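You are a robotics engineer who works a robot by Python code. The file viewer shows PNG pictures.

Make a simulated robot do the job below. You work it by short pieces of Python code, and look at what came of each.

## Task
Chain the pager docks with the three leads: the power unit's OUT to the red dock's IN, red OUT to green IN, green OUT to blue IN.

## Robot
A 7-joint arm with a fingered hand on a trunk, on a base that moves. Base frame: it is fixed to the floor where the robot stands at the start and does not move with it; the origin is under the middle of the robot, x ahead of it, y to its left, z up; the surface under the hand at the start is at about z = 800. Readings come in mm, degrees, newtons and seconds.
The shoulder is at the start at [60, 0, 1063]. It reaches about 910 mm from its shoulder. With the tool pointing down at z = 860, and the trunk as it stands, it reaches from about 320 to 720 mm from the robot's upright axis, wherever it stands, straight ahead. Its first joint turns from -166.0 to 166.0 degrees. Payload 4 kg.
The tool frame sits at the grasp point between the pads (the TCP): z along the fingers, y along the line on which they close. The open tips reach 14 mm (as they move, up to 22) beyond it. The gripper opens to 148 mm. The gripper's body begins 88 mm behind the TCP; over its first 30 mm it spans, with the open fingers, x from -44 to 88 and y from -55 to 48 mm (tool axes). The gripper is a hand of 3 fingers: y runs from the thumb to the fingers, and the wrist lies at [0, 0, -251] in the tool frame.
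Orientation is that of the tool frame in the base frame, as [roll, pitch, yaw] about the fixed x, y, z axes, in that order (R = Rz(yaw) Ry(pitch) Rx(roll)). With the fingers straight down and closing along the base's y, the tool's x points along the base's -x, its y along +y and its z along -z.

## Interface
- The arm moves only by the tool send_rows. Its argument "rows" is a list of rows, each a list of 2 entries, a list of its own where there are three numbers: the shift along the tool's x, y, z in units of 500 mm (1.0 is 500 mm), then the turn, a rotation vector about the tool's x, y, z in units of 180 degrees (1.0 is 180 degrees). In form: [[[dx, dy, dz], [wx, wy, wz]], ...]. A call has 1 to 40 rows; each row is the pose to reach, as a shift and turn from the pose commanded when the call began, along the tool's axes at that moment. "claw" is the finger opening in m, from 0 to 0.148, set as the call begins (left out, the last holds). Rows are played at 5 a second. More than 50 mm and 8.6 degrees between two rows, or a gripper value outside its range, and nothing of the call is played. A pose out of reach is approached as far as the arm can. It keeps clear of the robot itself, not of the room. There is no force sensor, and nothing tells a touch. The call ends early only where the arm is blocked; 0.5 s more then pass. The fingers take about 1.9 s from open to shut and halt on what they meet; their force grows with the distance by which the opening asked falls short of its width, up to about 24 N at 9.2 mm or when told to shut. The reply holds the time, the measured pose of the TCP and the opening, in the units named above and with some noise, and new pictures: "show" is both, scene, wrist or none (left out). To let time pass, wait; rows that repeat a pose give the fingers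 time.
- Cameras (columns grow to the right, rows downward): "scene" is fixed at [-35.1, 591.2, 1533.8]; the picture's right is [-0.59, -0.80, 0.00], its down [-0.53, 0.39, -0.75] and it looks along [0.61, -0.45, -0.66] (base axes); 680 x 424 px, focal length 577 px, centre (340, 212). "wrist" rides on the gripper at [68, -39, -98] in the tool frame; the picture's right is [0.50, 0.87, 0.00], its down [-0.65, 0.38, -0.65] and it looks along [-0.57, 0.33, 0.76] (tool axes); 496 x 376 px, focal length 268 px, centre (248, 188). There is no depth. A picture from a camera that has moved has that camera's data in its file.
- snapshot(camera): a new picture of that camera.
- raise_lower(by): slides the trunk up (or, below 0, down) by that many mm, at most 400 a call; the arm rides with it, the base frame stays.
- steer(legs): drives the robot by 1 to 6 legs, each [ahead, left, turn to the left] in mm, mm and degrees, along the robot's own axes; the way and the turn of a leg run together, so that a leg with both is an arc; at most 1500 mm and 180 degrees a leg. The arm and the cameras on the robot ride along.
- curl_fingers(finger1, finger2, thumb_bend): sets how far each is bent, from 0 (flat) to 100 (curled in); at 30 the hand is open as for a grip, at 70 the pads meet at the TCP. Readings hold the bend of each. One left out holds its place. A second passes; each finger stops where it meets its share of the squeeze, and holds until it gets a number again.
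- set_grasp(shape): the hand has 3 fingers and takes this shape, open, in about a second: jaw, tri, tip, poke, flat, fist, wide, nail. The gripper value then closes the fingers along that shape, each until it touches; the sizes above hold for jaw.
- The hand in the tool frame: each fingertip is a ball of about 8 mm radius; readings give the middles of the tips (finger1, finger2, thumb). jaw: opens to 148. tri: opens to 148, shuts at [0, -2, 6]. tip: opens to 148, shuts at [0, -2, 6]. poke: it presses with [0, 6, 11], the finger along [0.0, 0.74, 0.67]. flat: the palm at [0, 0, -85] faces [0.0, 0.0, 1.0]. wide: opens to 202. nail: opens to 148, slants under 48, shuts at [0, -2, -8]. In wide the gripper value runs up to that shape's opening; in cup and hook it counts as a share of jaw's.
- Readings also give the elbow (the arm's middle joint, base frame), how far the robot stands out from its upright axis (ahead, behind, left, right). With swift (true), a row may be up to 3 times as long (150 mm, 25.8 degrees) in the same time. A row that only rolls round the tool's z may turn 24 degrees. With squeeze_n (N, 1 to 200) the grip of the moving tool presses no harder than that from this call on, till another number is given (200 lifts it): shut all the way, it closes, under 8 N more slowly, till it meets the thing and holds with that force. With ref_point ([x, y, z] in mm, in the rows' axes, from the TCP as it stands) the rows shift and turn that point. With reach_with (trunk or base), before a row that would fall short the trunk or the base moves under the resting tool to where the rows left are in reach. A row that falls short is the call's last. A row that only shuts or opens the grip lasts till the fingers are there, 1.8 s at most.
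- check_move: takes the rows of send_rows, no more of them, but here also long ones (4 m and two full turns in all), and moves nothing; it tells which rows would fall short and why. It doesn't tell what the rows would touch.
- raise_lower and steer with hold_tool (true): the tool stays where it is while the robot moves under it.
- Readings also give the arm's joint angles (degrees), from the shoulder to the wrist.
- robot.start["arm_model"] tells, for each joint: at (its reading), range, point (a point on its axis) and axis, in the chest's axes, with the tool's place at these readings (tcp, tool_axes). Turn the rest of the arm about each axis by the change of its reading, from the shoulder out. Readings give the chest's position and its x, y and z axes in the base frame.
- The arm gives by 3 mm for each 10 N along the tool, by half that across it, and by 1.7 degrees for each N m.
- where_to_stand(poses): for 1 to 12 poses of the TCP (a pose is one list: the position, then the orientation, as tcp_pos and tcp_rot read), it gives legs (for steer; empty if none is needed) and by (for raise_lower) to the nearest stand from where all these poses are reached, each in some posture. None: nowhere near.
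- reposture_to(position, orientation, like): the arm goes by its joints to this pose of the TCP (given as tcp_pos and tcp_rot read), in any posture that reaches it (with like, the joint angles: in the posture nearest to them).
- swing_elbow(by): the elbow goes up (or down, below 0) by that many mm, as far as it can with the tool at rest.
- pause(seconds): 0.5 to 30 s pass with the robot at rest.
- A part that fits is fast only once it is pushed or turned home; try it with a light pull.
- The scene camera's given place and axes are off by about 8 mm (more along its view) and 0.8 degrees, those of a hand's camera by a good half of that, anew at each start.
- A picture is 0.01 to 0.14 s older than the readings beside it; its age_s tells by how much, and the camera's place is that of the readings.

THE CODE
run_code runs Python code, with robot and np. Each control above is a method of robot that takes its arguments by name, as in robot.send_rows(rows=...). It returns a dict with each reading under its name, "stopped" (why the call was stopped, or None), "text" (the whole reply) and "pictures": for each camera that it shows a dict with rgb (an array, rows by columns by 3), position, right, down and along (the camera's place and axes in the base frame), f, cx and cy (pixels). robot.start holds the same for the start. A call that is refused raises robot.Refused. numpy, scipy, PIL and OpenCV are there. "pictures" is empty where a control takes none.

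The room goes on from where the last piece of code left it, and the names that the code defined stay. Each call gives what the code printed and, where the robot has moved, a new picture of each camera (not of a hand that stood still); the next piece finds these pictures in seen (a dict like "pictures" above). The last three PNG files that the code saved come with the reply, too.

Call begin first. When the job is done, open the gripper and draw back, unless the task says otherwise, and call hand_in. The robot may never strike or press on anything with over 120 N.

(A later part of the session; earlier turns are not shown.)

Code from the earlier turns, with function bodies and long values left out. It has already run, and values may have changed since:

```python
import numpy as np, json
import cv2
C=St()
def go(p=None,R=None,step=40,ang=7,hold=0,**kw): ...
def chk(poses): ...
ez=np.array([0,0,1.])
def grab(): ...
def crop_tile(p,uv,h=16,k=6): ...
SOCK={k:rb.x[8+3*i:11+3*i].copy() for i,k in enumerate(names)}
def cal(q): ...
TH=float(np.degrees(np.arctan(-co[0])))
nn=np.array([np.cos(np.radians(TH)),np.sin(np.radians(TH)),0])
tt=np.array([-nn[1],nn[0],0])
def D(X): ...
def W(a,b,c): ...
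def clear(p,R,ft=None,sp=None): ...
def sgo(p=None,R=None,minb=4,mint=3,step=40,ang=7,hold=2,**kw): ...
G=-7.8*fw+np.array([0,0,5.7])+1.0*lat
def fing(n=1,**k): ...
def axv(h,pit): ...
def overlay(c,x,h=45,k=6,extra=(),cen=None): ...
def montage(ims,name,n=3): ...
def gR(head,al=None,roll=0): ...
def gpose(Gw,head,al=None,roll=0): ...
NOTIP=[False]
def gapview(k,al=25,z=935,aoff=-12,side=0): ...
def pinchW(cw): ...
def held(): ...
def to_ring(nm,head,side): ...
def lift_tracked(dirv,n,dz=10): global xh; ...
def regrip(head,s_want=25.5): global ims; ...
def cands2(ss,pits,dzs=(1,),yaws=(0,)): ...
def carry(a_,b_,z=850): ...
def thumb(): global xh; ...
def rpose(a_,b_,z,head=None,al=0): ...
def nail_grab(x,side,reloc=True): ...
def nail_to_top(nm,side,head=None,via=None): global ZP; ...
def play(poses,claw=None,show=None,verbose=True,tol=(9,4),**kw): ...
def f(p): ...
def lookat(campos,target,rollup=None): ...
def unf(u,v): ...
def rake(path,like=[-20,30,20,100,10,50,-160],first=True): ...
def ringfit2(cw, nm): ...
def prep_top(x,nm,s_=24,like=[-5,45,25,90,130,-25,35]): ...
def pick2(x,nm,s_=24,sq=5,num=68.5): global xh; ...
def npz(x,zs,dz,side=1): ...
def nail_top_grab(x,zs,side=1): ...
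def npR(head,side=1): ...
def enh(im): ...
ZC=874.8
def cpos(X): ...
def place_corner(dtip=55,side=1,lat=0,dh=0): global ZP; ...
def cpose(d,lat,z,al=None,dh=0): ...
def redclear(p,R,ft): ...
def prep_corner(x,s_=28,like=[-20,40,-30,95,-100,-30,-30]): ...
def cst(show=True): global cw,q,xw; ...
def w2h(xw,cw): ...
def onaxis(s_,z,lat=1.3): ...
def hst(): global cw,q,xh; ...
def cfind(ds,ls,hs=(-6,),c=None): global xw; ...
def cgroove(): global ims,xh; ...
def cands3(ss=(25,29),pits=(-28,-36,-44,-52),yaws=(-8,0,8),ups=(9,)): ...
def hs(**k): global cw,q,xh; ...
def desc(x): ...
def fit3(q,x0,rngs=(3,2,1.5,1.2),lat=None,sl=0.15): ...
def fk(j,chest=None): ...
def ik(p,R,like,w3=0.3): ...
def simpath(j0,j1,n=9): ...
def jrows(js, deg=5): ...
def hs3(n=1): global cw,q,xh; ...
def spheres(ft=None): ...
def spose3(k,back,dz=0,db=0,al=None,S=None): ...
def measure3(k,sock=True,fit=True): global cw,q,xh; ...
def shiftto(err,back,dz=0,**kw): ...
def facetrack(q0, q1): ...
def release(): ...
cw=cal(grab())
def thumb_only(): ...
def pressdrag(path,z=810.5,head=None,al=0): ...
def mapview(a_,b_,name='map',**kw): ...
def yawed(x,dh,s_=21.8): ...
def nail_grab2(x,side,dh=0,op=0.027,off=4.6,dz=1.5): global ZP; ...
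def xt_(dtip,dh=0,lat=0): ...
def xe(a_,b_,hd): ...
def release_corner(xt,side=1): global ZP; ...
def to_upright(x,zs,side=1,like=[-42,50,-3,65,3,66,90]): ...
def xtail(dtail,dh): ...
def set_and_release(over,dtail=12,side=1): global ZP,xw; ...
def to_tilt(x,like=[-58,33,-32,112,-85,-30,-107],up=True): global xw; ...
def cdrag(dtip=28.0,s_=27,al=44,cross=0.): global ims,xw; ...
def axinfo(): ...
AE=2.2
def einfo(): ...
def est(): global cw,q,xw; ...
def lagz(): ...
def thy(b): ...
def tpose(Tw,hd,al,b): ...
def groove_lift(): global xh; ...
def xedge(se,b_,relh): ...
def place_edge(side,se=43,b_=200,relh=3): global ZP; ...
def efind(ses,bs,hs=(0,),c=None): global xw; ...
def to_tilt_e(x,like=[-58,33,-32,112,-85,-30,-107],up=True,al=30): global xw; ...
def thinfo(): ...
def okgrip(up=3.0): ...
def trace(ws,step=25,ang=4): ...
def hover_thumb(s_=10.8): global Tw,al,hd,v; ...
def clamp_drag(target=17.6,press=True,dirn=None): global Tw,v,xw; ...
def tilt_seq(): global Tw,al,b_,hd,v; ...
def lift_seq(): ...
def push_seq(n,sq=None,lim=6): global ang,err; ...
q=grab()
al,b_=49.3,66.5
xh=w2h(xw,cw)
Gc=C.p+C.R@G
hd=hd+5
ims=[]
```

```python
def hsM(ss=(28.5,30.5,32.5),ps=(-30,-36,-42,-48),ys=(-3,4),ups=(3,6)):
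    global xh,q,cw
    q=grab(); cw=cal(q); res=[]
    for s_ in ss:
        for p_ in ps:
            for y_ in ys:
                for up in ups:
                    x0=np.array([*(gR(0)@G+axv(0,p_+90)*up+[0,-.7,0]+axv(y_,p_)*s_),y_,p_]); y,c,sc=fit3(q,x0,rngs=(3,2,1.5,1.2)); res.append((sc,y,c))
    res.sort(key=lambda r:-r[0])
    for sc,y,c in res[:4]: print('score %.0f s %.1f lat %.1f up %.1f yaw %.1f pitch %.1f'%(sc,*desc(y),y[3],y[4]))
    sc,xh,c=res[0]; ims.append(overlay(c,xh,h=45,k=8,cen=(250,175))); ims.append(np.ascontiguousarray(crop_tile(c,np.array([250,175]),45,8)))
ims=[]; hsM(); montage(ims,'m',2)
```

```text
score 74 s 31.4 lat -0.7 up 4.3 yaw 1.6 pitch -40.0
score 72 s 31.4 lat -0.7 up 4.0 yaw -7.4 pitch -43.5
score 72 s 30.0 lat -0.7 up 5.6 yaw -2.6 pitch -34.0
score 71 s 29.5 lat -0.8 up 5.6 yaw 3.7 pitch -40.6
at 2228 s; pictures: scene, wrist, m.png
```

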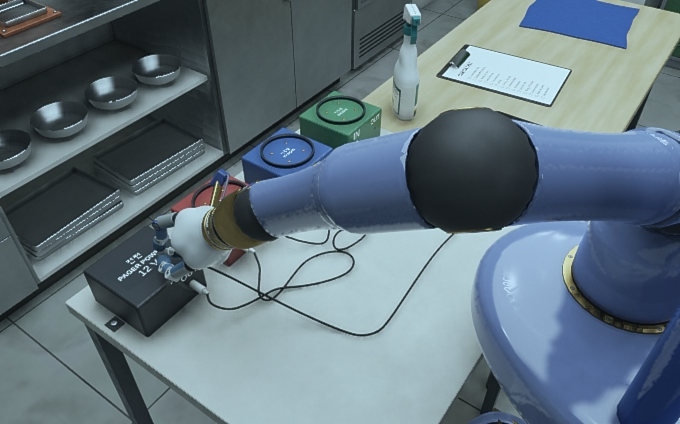

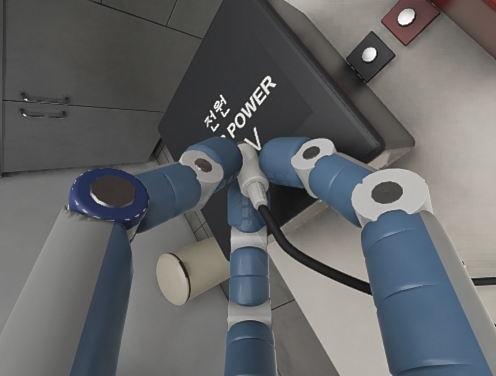

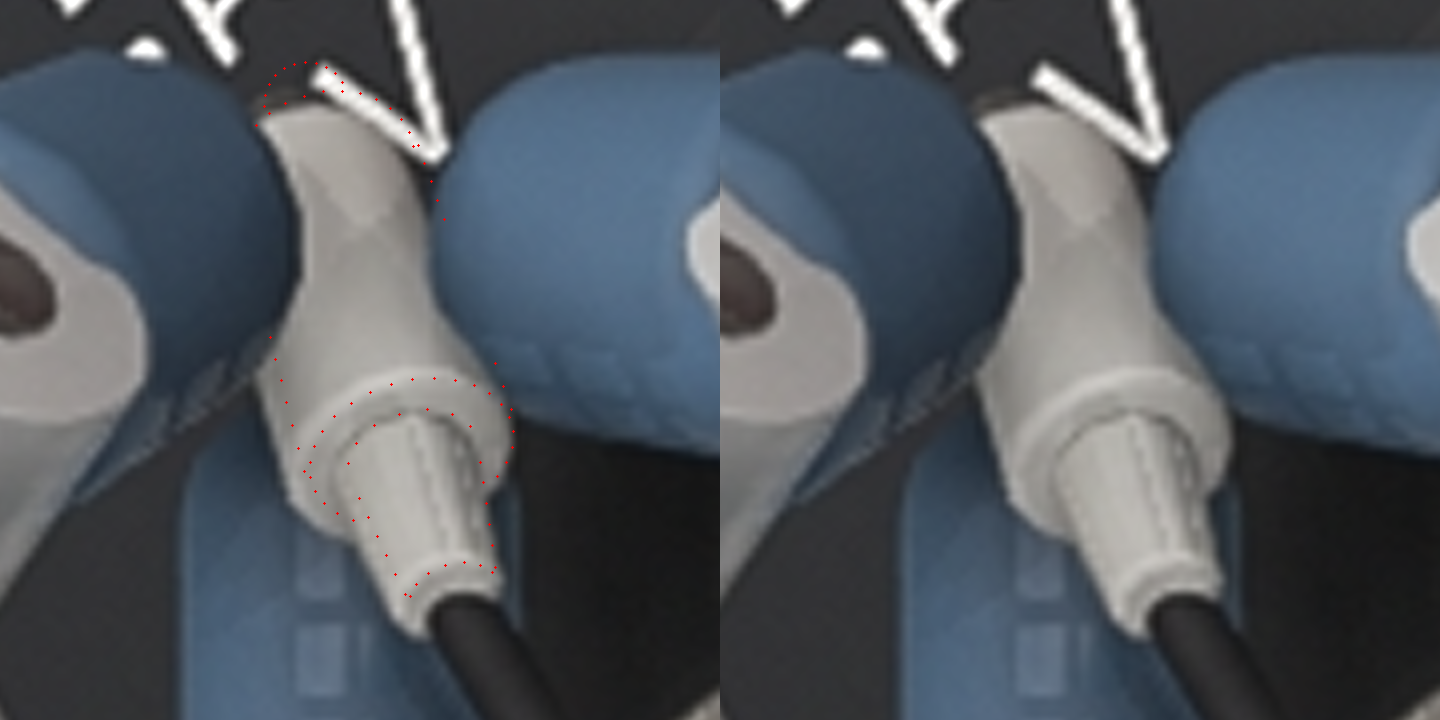

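```python
k='bI'; ims=[]
for w in [gpose(W(0,215,915),TH+3,58),gpose(W(-55,150,915),TH,68),gpose(W(-78,40,905),TH-1,74)]:
    r=sgo(*w,step=8,ang=2.5,hold=0); print(r['joint angles'],r['elbow'],r['fingertips'])
hsM(ps=(-36,-42,-48)); montage(ims,'m',2)
```

```text
clear (np.float64(20.6), 'f30-box0') (np.float64(95.6), 'f30')
t 2229.7 tcp [594.8, 426.4, 924.2] [-122.3, 0.3, -68.3] err [ 1.44  0.17 -0.44] [0.17 0.39 0.12] gap 7.7 bend [68.0, 68.0, 68.0]
[-100.3, 72.5, -61.7, 110.2, -16.5, -21.0, -95.2] [121.4, 328.2, 1225.1] [[10.1, 7.5, 5.8], [-9.4, 4.6, 5.8], [0.1, -11.4, 6.3]]
clear (np.float64(31.4), 'f30-box0') (np.float64(101.8), 'f30')
t 2233.4 tcp [561.0, 347.8, 923.2] [-112.0, -0.1, -71.6] err [ 0.65  1.2  -1.17] [-0.09 -0.03 -0.18] gap 8.4 bend [68.0, 68.0, 68.0]
[-107.5, 77.2, -58.4, 127.4, 17.7, -34.6, -116.3] [74.1, 328.5, 1198.0] [[11.3, 6.8, 5.9], [-9.4, 4.6, 5.8], [0.4, -13.3, 6.2]]
clear (np.float64(56.1), 'f30-box1') (np.float64(88.2), 'f30')
t 2236.8 tcp [572.4, 235.8, 912.5] [-106.2, -0.1, -72.5] err [-0.26  1.05 -1.57] [-0.16  0.16 -0.08] gap 8.8 bend [68.0, 68.0, 68.0]
[-100.5, 88.0, -54.3, 138.6, 22.9, -57.4, -109.0] [112.0, 335.7, 1131.8] [[9.5, 7.2, 5.5], [-9.4, 4.6, 5.8], [0.4, -13.3, 6.2]]
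score 65 s 31.3 lat -0.6 up 3.8 yaw -4.3 pitch -46.8
score 64 s 29.6 lat -0.6 up 7.0 yaw 3.3 pitch -40.3
score 62 s 30.8 lat -0.6 up 6.7 yaw 7.4 pitch -49.0
score 61 s 30.6 lat -0.6 up 3.4 yaw -2.1 pitch -44.6
at 2237 s; pictures: scene, wrist, m.png
```

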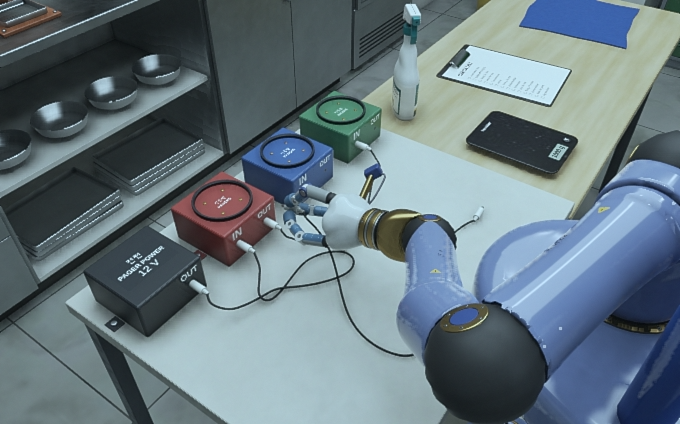

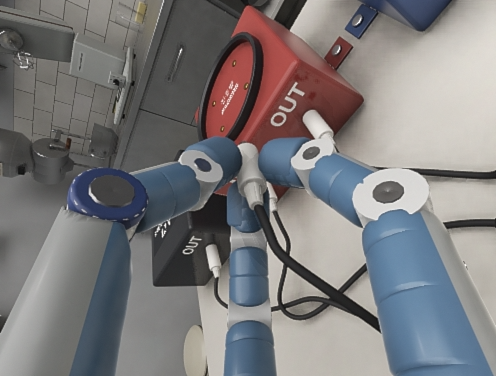

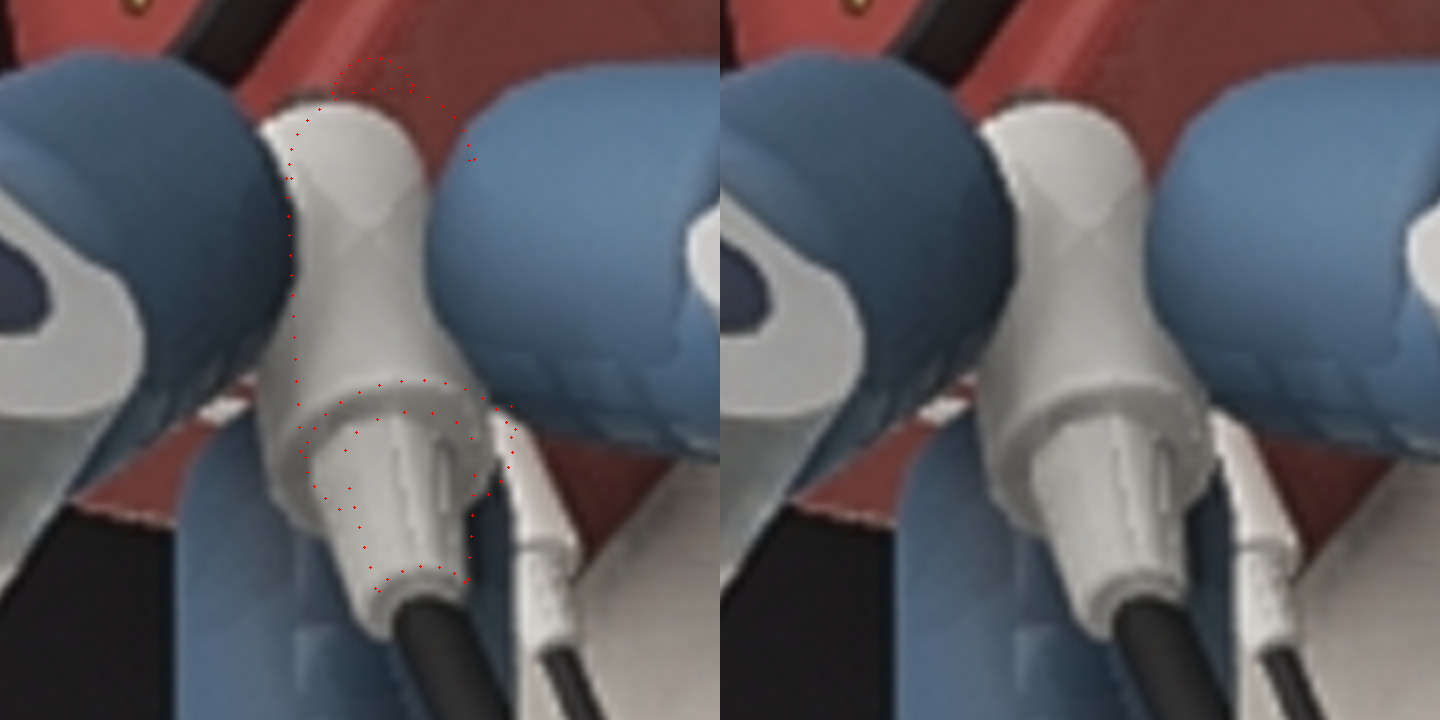

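```python
r=sgo(*gpose(W(-80,-70,885),TH-2,77),step=8,ang=2.5,hold=1); print(r['joint angles'],r['elbow'],r['fingertips'])
q=grab(); cw=cal(q); res=[]
for s_ in (28.5,30.5):
    for p_ in (-38,-43,-48):
        for y_ in (2,7):
            for up in (5.5,7.5):
                x0=np.array([*(gR(0)@G+axv(0,p_+90)*up+[0,-.7,0]+axv(y_,p_)*s_),y_,p_]); y,c,sc=fit3(q,x0,rngs=(3,2,1.5,1.2)); res.append((sc,y,c))
res.sort(key=lambda r:-r[0]); ims=[]
for sc,y,c in res[:6]:
    print('score %.0f s %.1f lat %.1f up %.1f yaw %.1f pitch %.1f'%(sc,*desc(y),y[3],y[4])); ims.append(overlay(c,y,h=42,k=6,cen=(250,175)))
montage(ims,'m',3)
```

```text
clear (np.float64(69.4), 'f270-box2') (np.float64(66.0), 'f30')
t 2240.3 tcp [607.4, 129.5, 892.5] [-102.8, -0.2, -73.4] err [ 2.06 -0.27 -1.38] [-0.13 -0.25  0.02] gap 8.3 bend [68.0, 68.0, 68.0]
[-84.4, 101.6, -52.4, 138.5, 26.5, -76.8, -101.9] [201.6, 320.8, 1049.2] [[9.4, 8.2, 5.0], [-9.4, 4.6, 5.8], [0.4, -13.3, 6.2]]
score 73 s 30.9 lat -0.6 up 6.6 yaw 6.0 pitch -48.9
score 73 s 28.8 lat -0.6 up 6.8 yaw 6.1 pitch -42.4
score 71 s 30.6 lat -0.6 up 6.6 yaw 5.0 pitch -48.4
score 71 s 30.6 lat -0.6 up 6.6 yaw 5.1 pitch -48.5
score 71 s 28.9 lat -0.6 up 6.7 yaw 5.7 pitch -42.4
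score 69 s 29.0 lat -0.6 up 6.5 yaw 1.0 pitch -45.6
at 2241 s; pictures: scene, wrist, m.png
```

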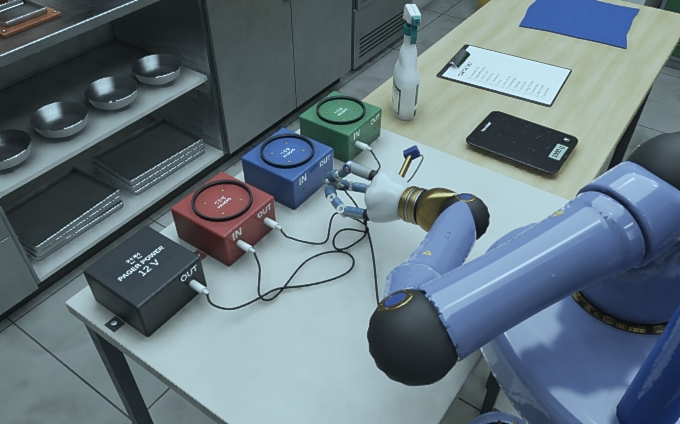

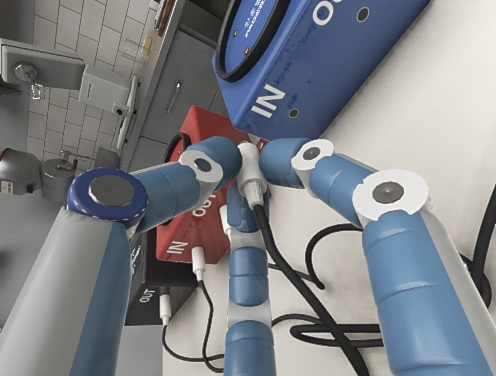

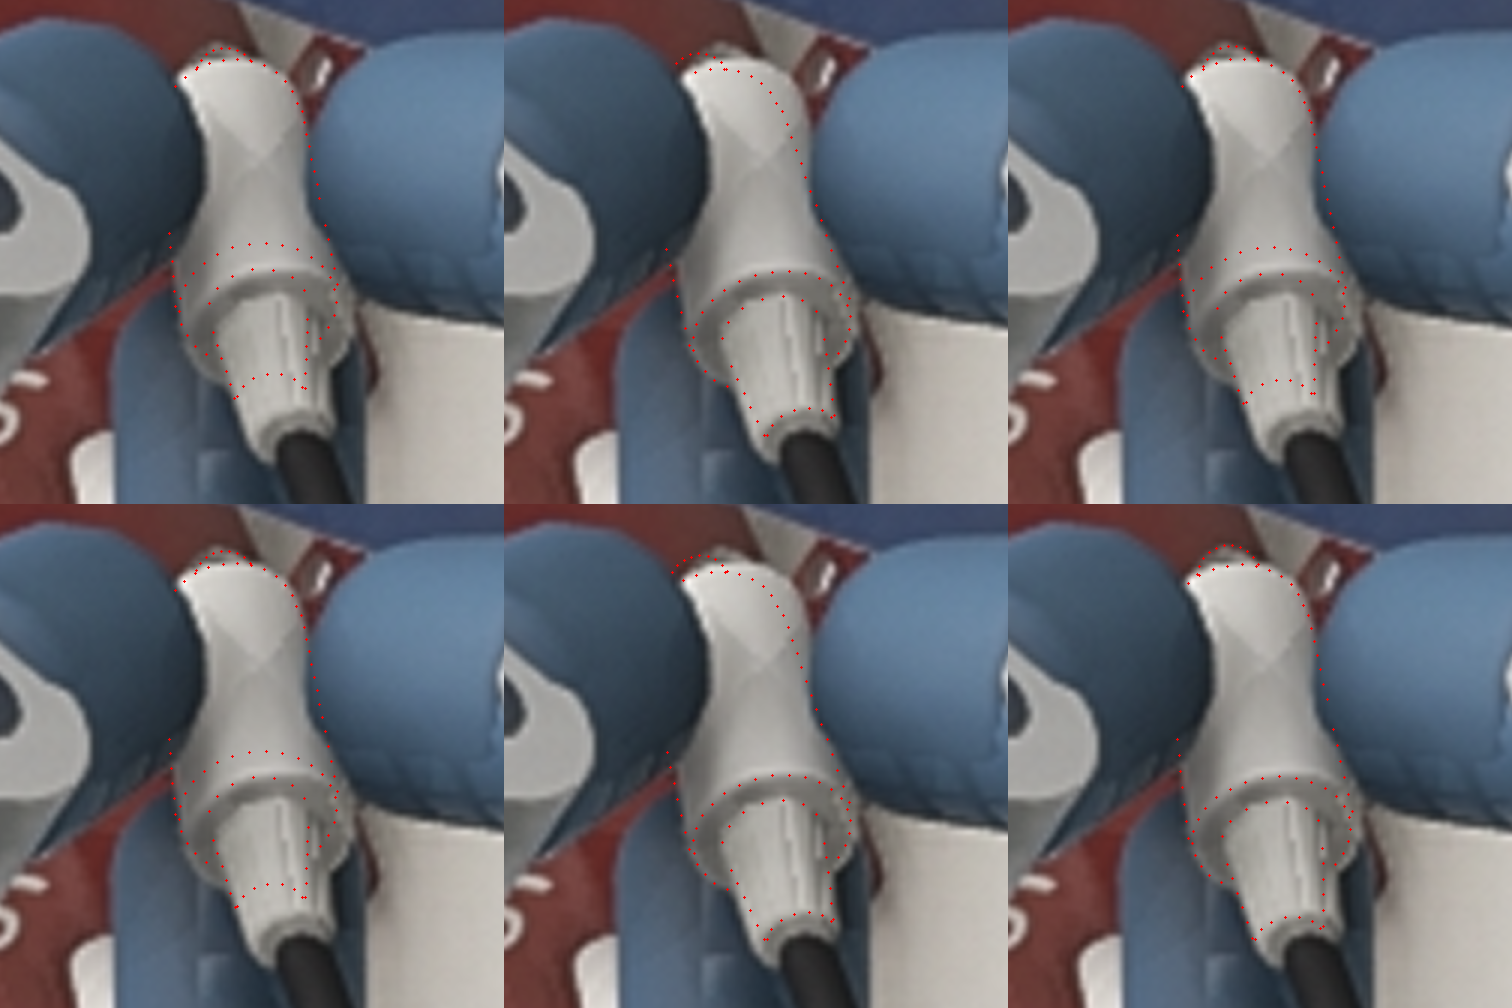

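```python
xh=res[5][1]; ims=[]; AH=79
for i in range(2): xh,c,sc=fit3(q,xh,rngs=(2,1.5,1.2)); print(round(sc),np.round(desc(xh),1),xh[3:])
print(clear(*spose3(k,0)),clear(*spose3(k,-12))); chk([spose3(k,45,dz=15),spose3(k,30,dz=3),spose3(k,-15)])
r=sgo(*spose3(k,45,dz=18),step=6,ang=2.5,hold=0); print(r['joint angles'],r['elbow'])
r=sgo(*spose3(k,30,dz=3),step=5,ang=2.5,hold=2,mint=2); print(r['joint angles'],r['elbow'])
C.Sfix=SOCK[k].copy(); err,ang=measure3(k)
montage(ims,'m',1)
```

```text
64 [29.  -0.6  6.3] [  0.99 -45.03]
64 [29.  -0.6  6.3] [  0.99 -45.03]
((np.float64(16.0), 'f270-box2'), (np.float64(12.4), 'palm')) ((np.float64(4.0), 'f270-box2'), (np.float64(12.4), 'palm'))
every row is in reach
fingertips at the last pose, as now bent (base frame): [[676.0, 135.0, 835.0], [670.0, 155.0, 837.0], [677.0, 146.0, 854.0]]
clear (np.float64(61.0), 'f270-box2') (np.float64(30.4), 'palm')
t 2242.6 tcp [613.0, 124.6, 861.3] [-101.0, -0.1, -72.1] err [ 0.47 -0.14  0.44] [-0.1  -0.03  0.02] gap 8.6 bend [68.0, 69.0, 68.0]
[-79.4, 104.3, -47.5, 132.2, 32.7, -80.3, -107.4] [229.2, 308.6, 1035.5]
clear (np.float64(46.0), 'f270-box2') (np.float64(15.4), 'palm')
t 2244.1 tcp [627.0, 130.4, 844.0] [-101.0, -0.1, -72.0] err [ 0.25  0.88 -1.86] [-0.1  -0.03  0.12] gap 8.0 bend [68.0, 68.0, 68.0]
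[-76.8, 104.1, -46.8, 127.9, 32.7, -79.3, -110.7] [243.2, 305.9, 1035.9]
tip-sock [-30.34   2.73   2.95] ang [-0.57 -4.54] | s,lat,up [29.4 -0.6  6.2] [  0.07 -45.51] 59 | Sfix [ 0.81 -2.99 -0.32] 25.0 lag [-0.8  1.9 -0.7] [[11.0, 7.3, 5.4], [-10.2, 5.9, 6.1], [-0.7, -12.0, 5.5]]
at 2244 s; pictures: scene, wrist, m.png
```

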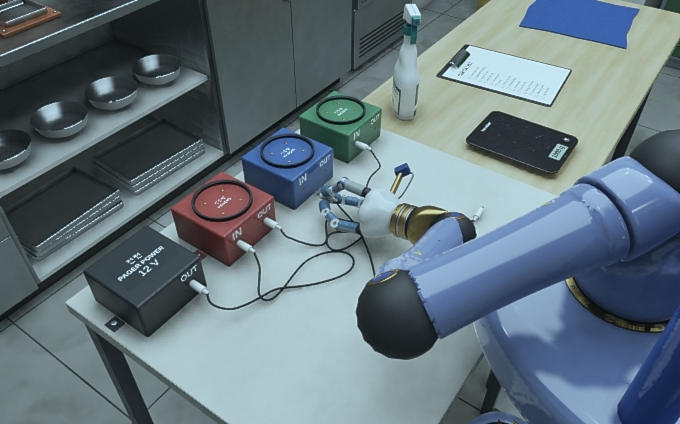

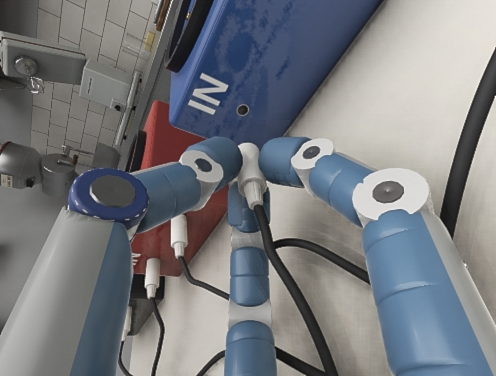

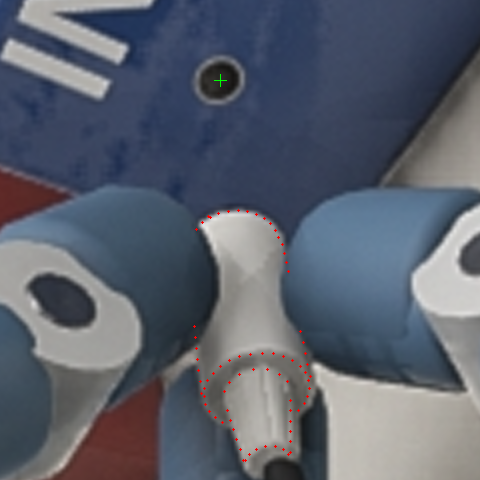

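```python
ims=[]; NOTIP[0]=True
for back,g_ in ((20,1),(13,.8),(8.5,.7),(6.5,.6)):
    shiftto(err*[1,g_,g_],back); err,ang=measure3(k)
montage(ims,'m',4)
```

```text
tip-sock [-20.25  -0.61  -0.51] ang [-0.75 -4.64] | s,lat,up [29.3 -0.6  6.3] [ -0.09 -45.65] 60 | Sfix [ 1.   -2.43  0.16] 25.0 lag [-0.5  1.2 -0.4] [[11.0, 7.3, 5.4], [-10.2, 5.9, 6.1], [-0.7, -12.0, 5.5]]
tip-sock [-12.38  -0.16  -0.23] ang [-0.64 -4.66] | s,lat,up [29.4 -0.6  6.2] [  0.   -45.65] 58 | Sfix [ 0.44 -2.38  0.19] 25.0 lag [-0.4  1.8 -0.7] [[11.0, 7.3, 5.4], [-10.2, 5.9, 6.1], [-0.7, -12.0, 5.5]]
tip-sock [-10.29  -0.53   0.89] ang [-0.64 -4.72] | s,lat,up [29.4 -0.6  6.2] [  0.   -45.67] 62 | Sfix [ 2.2  -1.89 -0.74] 25.0 lag [-2.   0.9  0.2] [[11.0, 7.3, 5.4], [-10.2, 5.9, 6.1], [-0.7, -12.0, 5.5]]
tip-sock [-6.05  0.44 -0.01] ang [-0.73 -4.73] | s,lat,up [29.4 -0.6  6.3] [ -0.03 -45.68] 61 | Sfix [ 1.74 -2.55 -0.35] 25.0 lag [-1.8  1.6 -0.7] [[11.0, 7.3, 5.4], [-10.2, 5.9, 6.1], [-0.7, -12.0, 5.5]]
at 2249 s; pictures: scene, wrist, m.png
```

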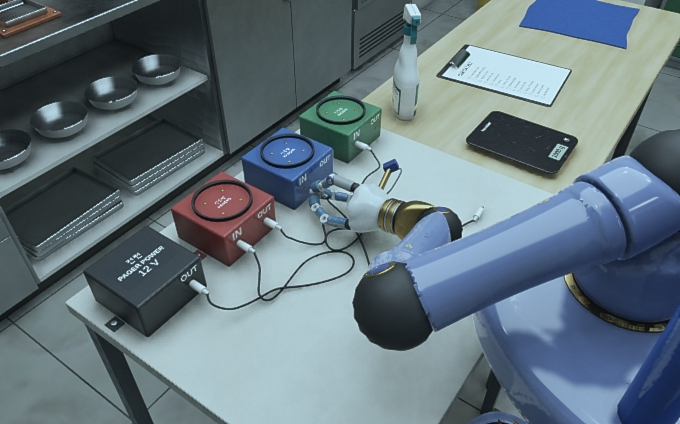

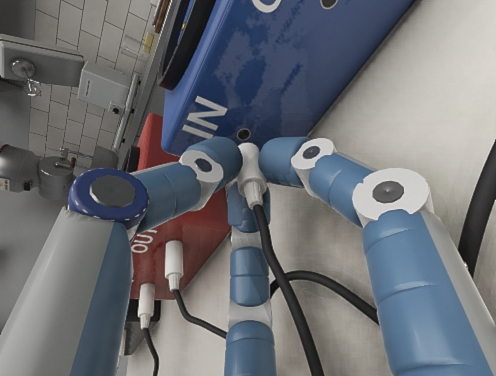

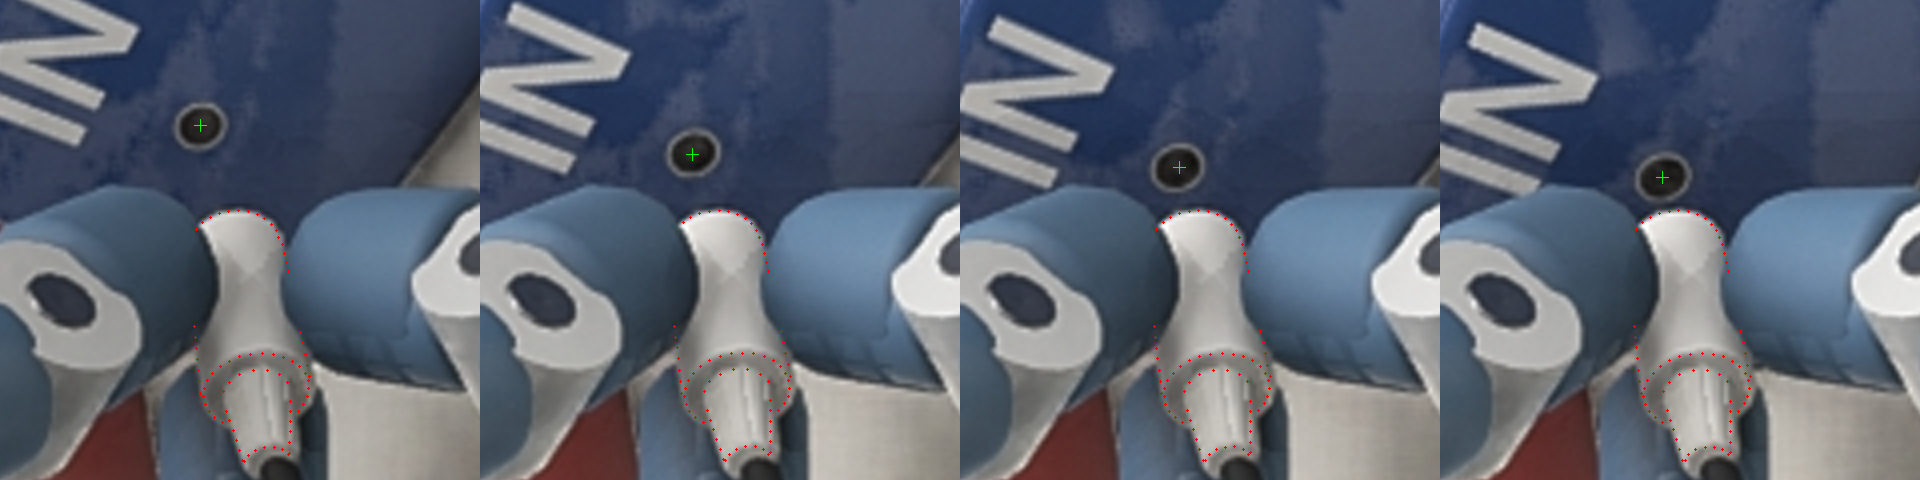

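```python
ims=[]
shiftto(err*[1,.5,.5],2); err,ang=measure3(k,sock=False); qs=[q]
for i in range(3):
    go(C.p+nn*2,step=1,hold=2,verbose=False); err,ang=measure3(k,sock=False); print('   face',facetrack(qs[-1],q)); qs.append(q)
    if abs(ang).max()>8: break
montage(ims,'m',4)
```

```text
tip-sock [-1.99  0.2  -0.07] ang [-0.62 -4.78] | s,lat,up [29.4 -0.6  6.2] [ -0.07 -45.71] 57 | Sfix [ 1.74 -2.55 -0.35] 0 lag [-1.6  2.  -0.9] [[11.0, 7.3, 5.4], [-10.2, 5.9, 6.1], [-0.7, -12.0, 5.5]]
tip-sock [-0.06  0.12 -0.02] ang [-0.85 -4.76] | s,lat,up [29.3 -0.6  6.3] [ -0.32 -45.75] 58 | Sfix [ 1.74 -2.55 -0.35] 0 lag [-1.7  1.4 -0.2] [[11.0, 7.3, 5.4], [-10.2, 5.9, 6.1], [-0.7, -12.0, 5.5]]
   face [ 1.34 -0.09  0.49]
tip-sock [ 1.91  0.06 -0.02] ang [-0.97 -4.76] | s,lat,up [29.3 -0.6  6.3] [ -0.5  -45.73] 59 | Sfix [ 1.74 -2.55 -0.35] 0 lag [-1.5  0.9 -0.7] [[11.0, 7.3, 5.4], [-10.2, 5.9, 6.1], [-0.7, -12.0, 5.5]]
   face [ 2.06 -0.89 -0.5 ]
tip-sock [ 3.84  0.92 -1.08] ang [ 0.69 -6.97] | s,lat,up [29.1 -0.6  6.3] [  1.98 -47.91] 64 | Sfix [ 1.74 -2.55 -0.35] 0 lag [-2.   1.2 -0.7] [[11.0, 7.3, 5.4], [-10.2, 5.9, 6.1], [-0.7, -12.0, 5.5]]
   face [1.42 0.1  0.52]
at 2254 s; pictures: scene, wrist, m.png
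```

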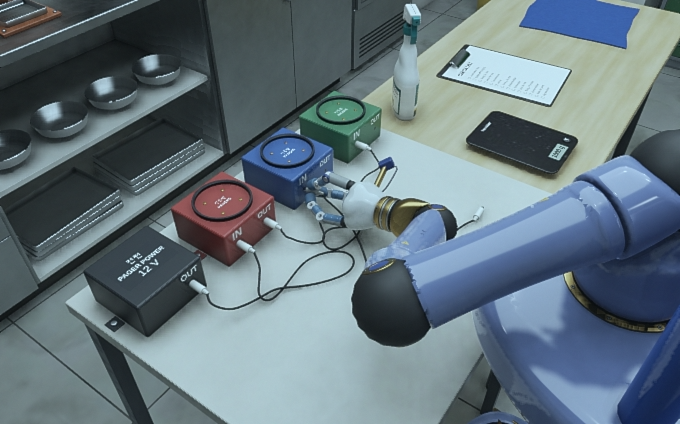

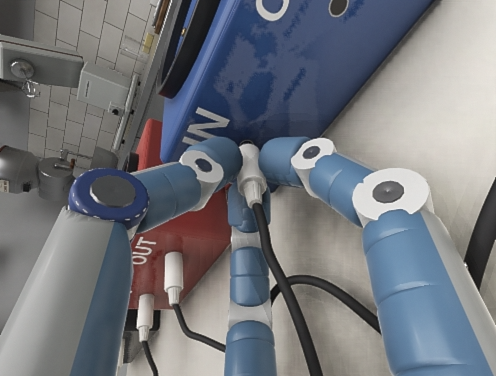

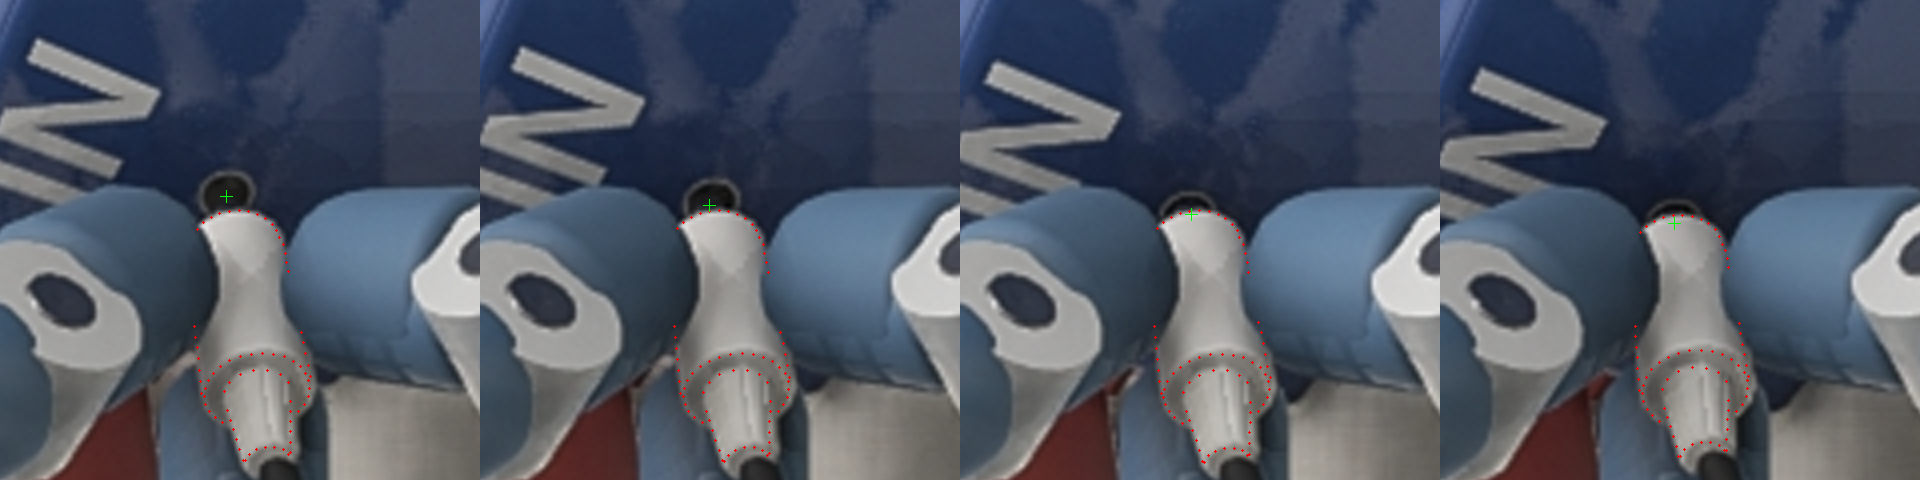

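```python
ims=[]
for i in range(2):
    go(C.p-ez*1.4+tt*0.4+nn*0.3,step=0.7,hold=2,verbose=False); err,ang=measure3(k,sock=False); print('   face',facetrack(qs[-1],q)); qs.append(q)
print(clear(C.p,C.R)); montage(ims,'m',4)
```

```text
tip-sock [ 4.03  0.53 -1.45] ang [-0.62 -4.81] | s,lat,up [29.1 -0.7  6.3] [  0.09 -45.82] 60 | Sfix [ 1.74 -2.55 -0.35] 0 lag [-1.4  1.4  0.1] [[11.6, 6.7, 6.0], [-10.2, 5.9, 6.1], [-0.7, -12.0, 5.5]]
   face [ 0.19  0.67 -1.13]
tip-sock [ 4.44  0.72 -1.97] ang [-1.05 -2.82] | s,lat,up [29.4 -0.7  6.1] [ -0.51 -43.8 ] 61 | Sfix [ 1.74 -2.55 -0.35] 0 lag [-1.4  1.6 -0.2] [[11.6, 6.7, 6.0], [-10.2, 5.9, 6.1], [-0.7, -12.0, 5.5]]
   face [-0.12  0.17 -1.  ]
((np.float64(11.0), 'f270-box2'), (np.float64(9.7), 'palm'))
at 2257 s; pictures: scene, wrist, m.png
```

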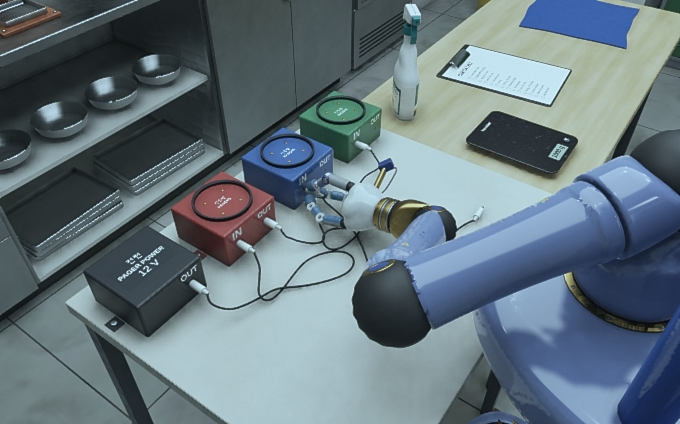

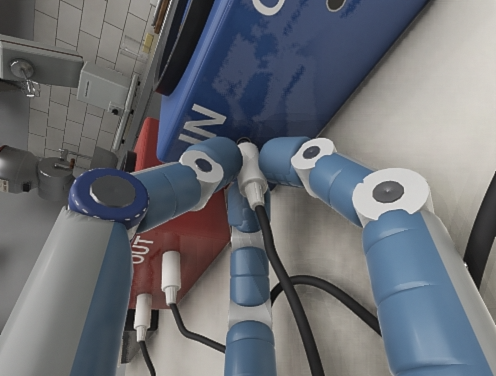

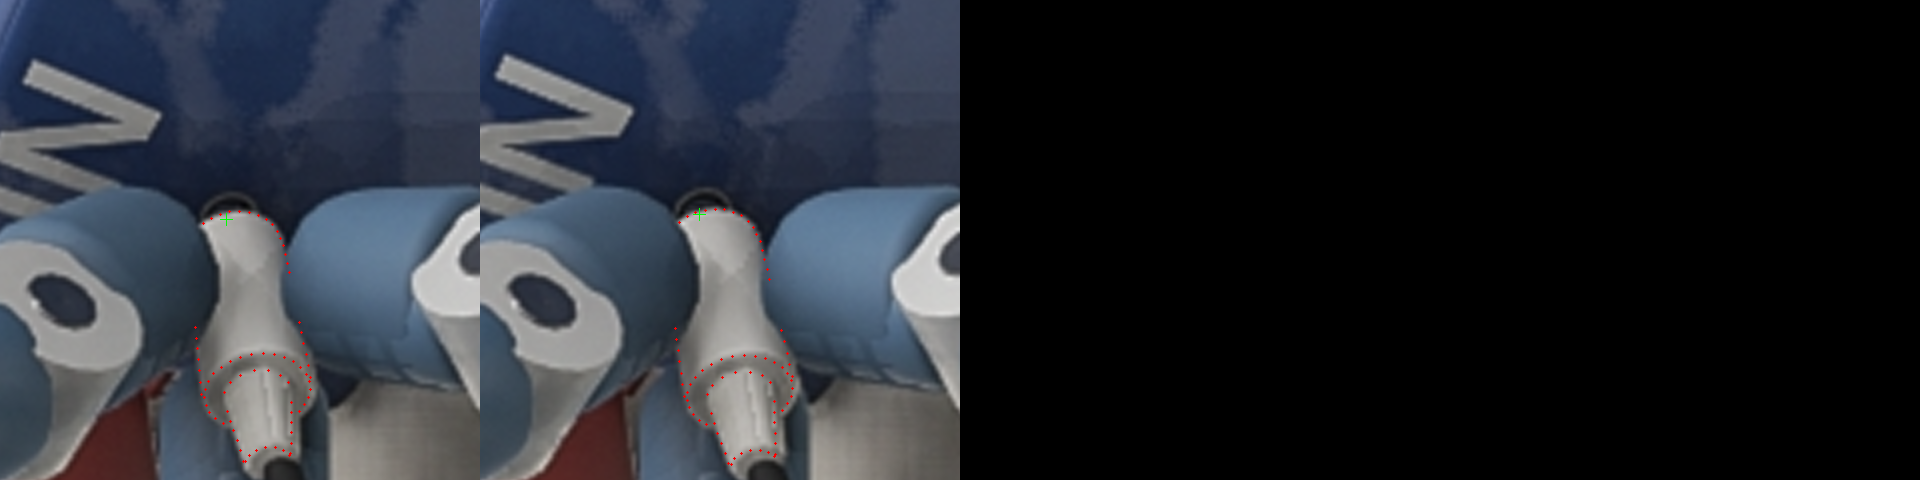

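```python
ims=[]
go(C.p-ez*0.6+nn*0.3,step=0.7,hold=1,verbose=False)
if push_seq(2,13): push_seq(3,20)
montage(ims,'m',4)
```

```text
tip-sock [ 4.54  1.   -1.9 ] ang [-0.39 -0.79] | s,lat,up [29.3 -0.7  5.8] [  0.26 -41.83] 58 | Sfix [ 1.74 -2.55 -0.35] 0 lag [-1.6  1.1  0.1] [[10.4, 6.5, 5.5], [-9.0, 4.9, 5.1], [-0.7, -12.0, 5.5]]
tip-sock [ 5.56  0.62 -1.98] ang [-0.8  -0.72] | s,lat,up [28.4 -1.1  5.8] [ -0.14 -41.72] 57 | Sfix [ 1.74 -2.55 -0.35] 0 lag [-2.6  1.2  0.4] [[10.4, 6.5, 5.5], [-9.0, 4.9, 5.1], [0.9, -11.3, 4.4]]
   face [0.87 0.19 0.24] plug -0.09
tip-sock [ 7.27  0.75 -1.68] ang [-0.59  0.66] | s,lat,up [28.2 -1.1  5.6] [  0.11 -40.41] 56 | Sfix [ 1.74 -2.55 -0.35] 0 lag [-3.2  1.4  0.9] [[10.4, 6.5, 5.5], [-9.0, 4.9, 5.1], [0.9, -11.3, 4.4]]
   face [ 1.36 -0.11 -0.51] plug 1.19
tip-sock [ 7.15  0.75 -1.9 ] ang [-0.53  0.37] | s,lat,up [28.1 -1.1  5.5] [  0.11 -40.72] 60 | Sfix [ 1.74 -2.55 -0.35] 0 lag [-2.9  1.5  1. ] [[10.4, 6.5, 5.5], [-9.0, 4.9, 5.1], [0.9, -11.3, 4.4]]
tip-sock [ 9.13  1.11 -1.69] ang [0.07 0.87] | s,lat,up [28.1 -1.1  5.4] [  0.82 -40.21] 55 | Sfix [ 1.74 -2.55 -0.35] 0 lag [-4.2  1.  -1.1] [[10.4, 6.5, 5.5], [-9.0, 4.9, 5.1], [0.9, -11.3, 4.4]]
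   face [ 0.96 -0.09 -0.19] plug 0.97
tip-sock [11.56  1.42 -2.41] ang [-0.61 -0.15] | s,lat,up [28.4 -0.7  4.9] [  0.09 -41.12] 52 | Sfix [ 1.74 -2.55 -0.35] 0 lag [-4.4  0.6  0.9] [[10.4, 6.5, 5.5], [-9.0, 4.9, 5.1], [-0.7, -10.0, 5.2]]
   face [0.8  0.13 0.56] plug 1.15
tip-sock [13.15  1.28 -2.6 ] ang [-1.06 -0.57] | s,lat,up [28.  -0.7  5. ] [ -0.54 -41.57] 51 | Sfix [ 1.74 -2.55 -0.35] 0 lag [-5.2  0.8  1.2] [[10.4, 6.5, 5.5], [-9.0, 4.9, 5.1], [-0.7, -10.0, 5.2]]
   face [1.03 0.07 0.09] plug 0.59
at 2267 s; pictures: scene, wrist, m.png
```

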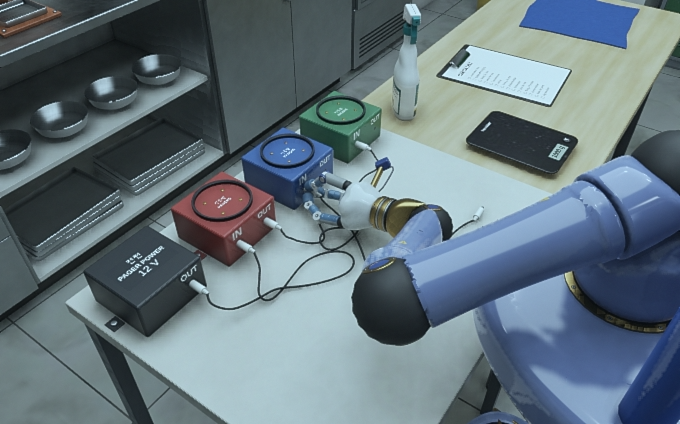

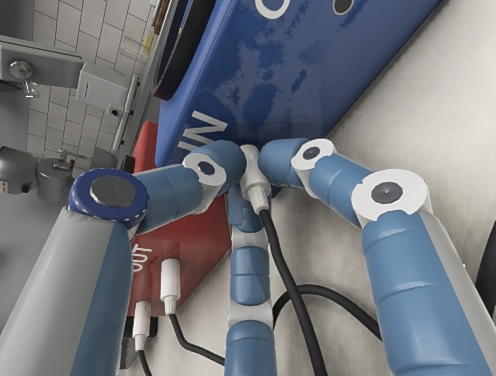

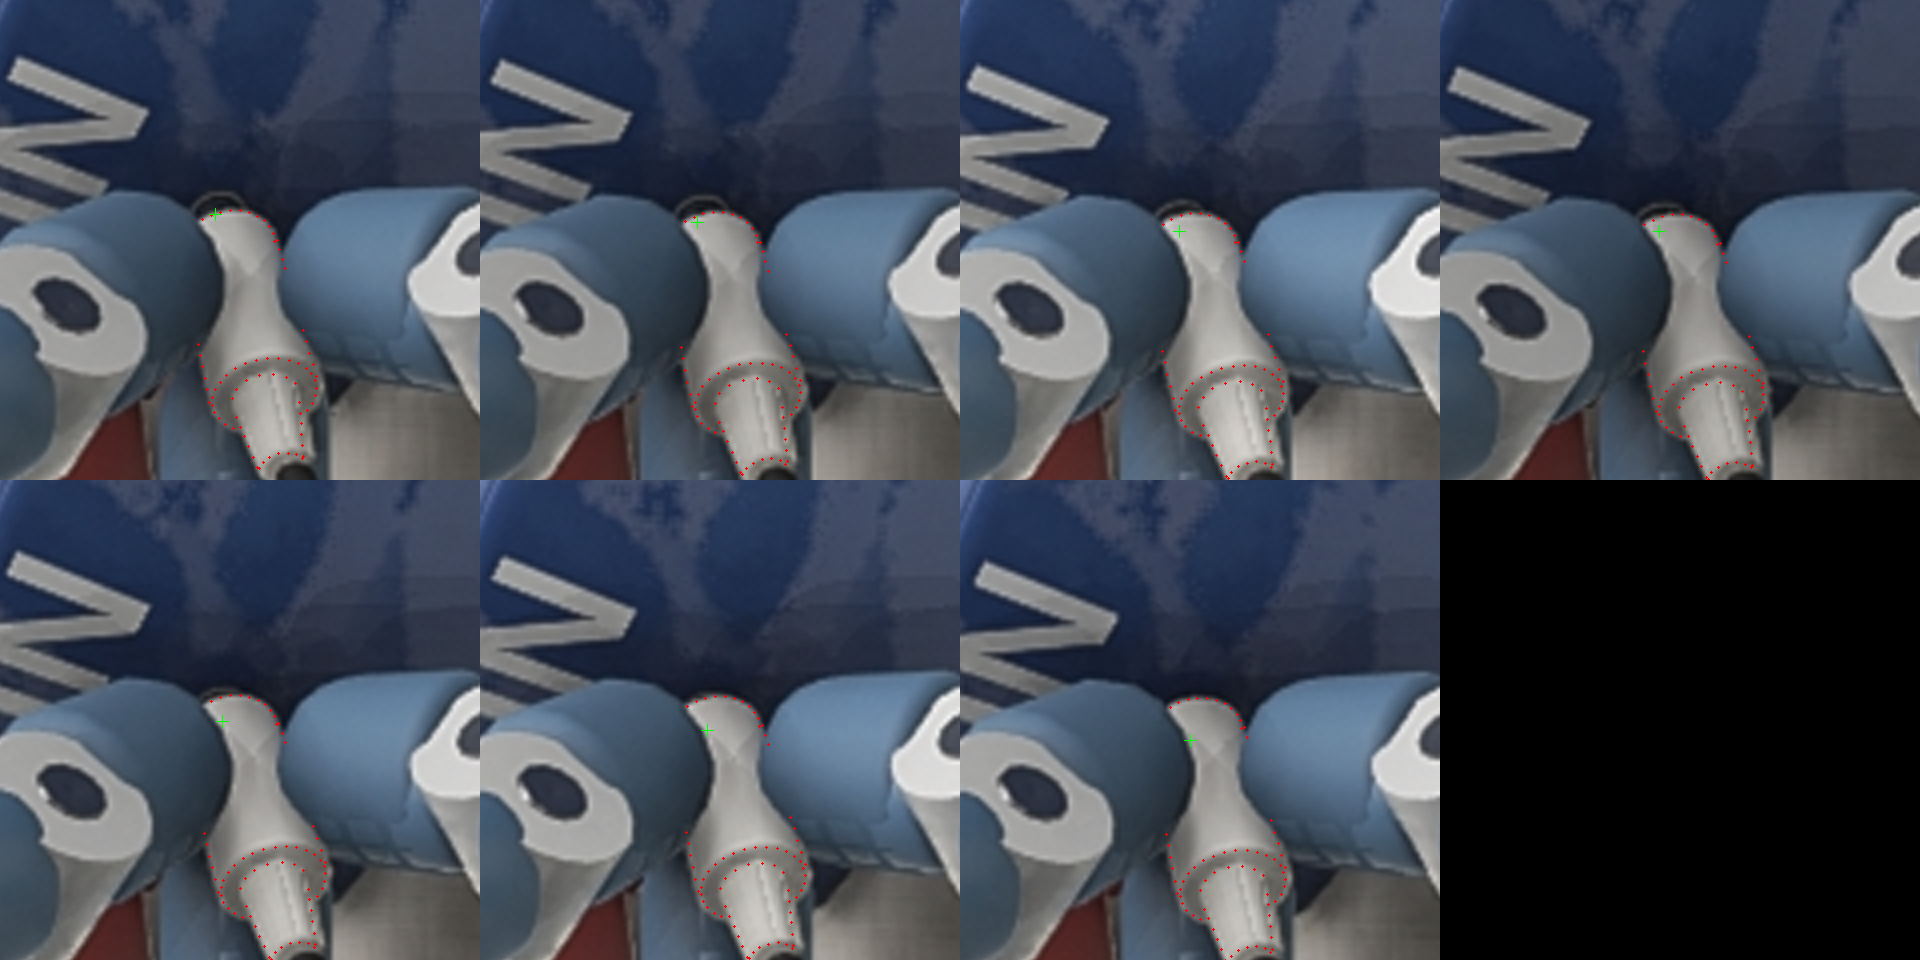

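```python
ims=[]; push_seq(3); montage(ims,'m',4)
```

```text
tip-sock [15.15  1.42 -2.87] ang [-0.79 -0.88] | s,lat,up [28.  -0.7  5. ] [ -0.13 -41.85] 55 | Sfix [ 1.74 -2.55 -0.35] 0 lag [-3.7  0.6  1. ] [[10.4, 6.5, 5.5], [-9.0, 4.9, 5.1], [-0.7, -10.0, 5.2]]
   face [ 3.51 -0.08  0.02] plug 3.49
tip-sock [16.9   1.19 -2.57] ang [-1.37  0.21] | s,lat,up [27.8 -0.7  5. ] [ -0.87 -40.79] 50 | Sfix [ 1.74 -2.55 -0.35] 0 lag [-5.1  0.9  0.8] [[10.4, 6.5, 5.5], [-9.0, 4.9, 5.1], [-0.7, -10.0, 5.2]]
   face [ 0.45  0.2  -0.32] plug 0.30
tip-sock [18.44  0.88 -2.33] ang [-1.84  0.52] | s,lat,up [27.4 -0.7  5. ] [ -1.55 -40.54] 52 | Sfix [ 1.74 -2.55 -0.35] 0 lag [-7.3  1.3  0.5] [[10.4, 6.5, 5.5], [-9.0, 4.9, 5.1], [-0.7, -10.0, 5.2]]
   face [ 0.24 -0.02 -0.08] plug -0.19
at 2271 s; pictures: scene, wrist, m.png
```

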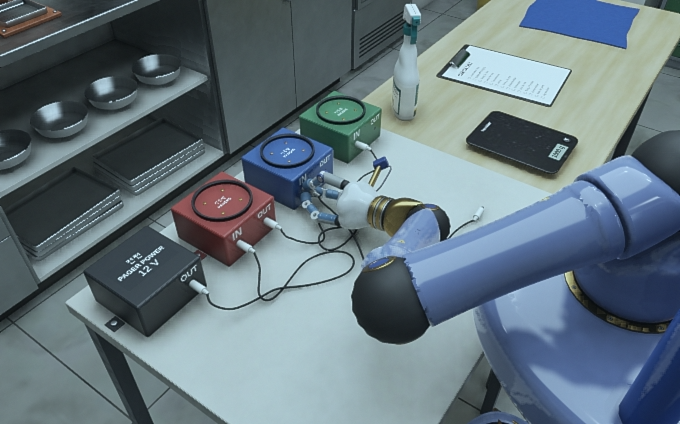

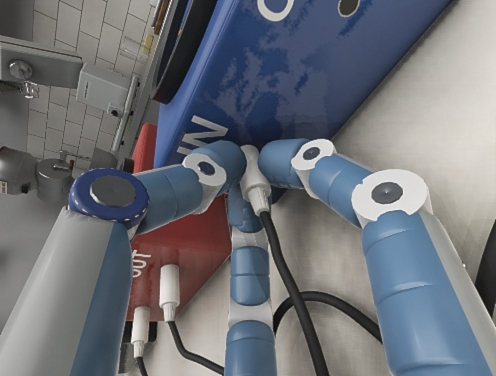

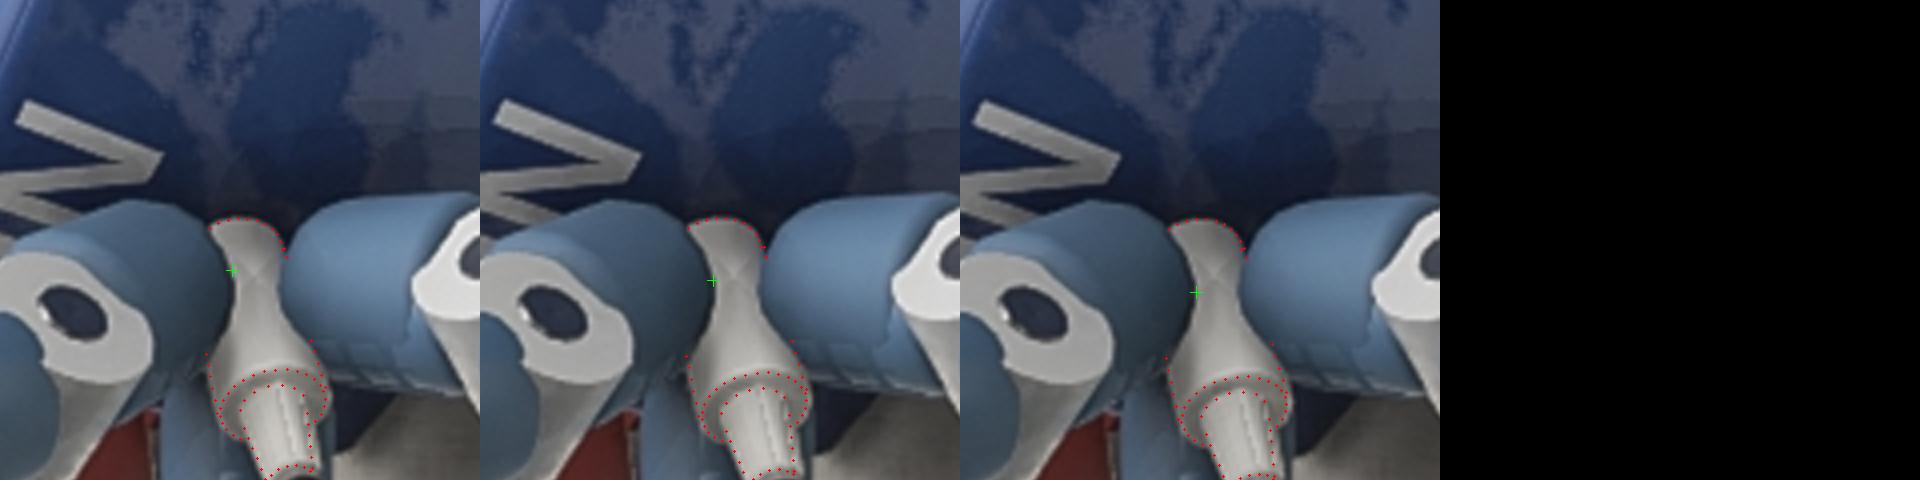

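```python
q1=release(); NOTIP[0]=False; ims=[cv2.resize(q1['rgb'][90:210,188:308],(480,480),interpolation=cv2.INTER_CUBIC)]
sgo(C.p+[0,0,95]-nn*5,step=20,hold=0,verbose=False)
p,R=gapview('bI',side=-50); j,e=ik(p+[0,0,65]-nn*30,R,[-15,30,0,100,-20,30,-140]); print(j,e,C.last['joint angles']); montage(ims,'m',1)
```

```text
t 2272.4 tcp [669.0, 142.9, 838.4] [-100.8, -0.1, -72.1] err [-2.46 -0.9  -0.79] [-0.03 -0.22  0.02] gap 9.6 bend [68.0, 69.0, 68.0]
[  -7.   24.   12.  113.  -12.   19. -172.] 0.0 [-80.8, 90.2, -66.8, 146.4, 9.8, -83.5, -101.6]
at 2282 s; pictures: scene, wrist, m.png
```

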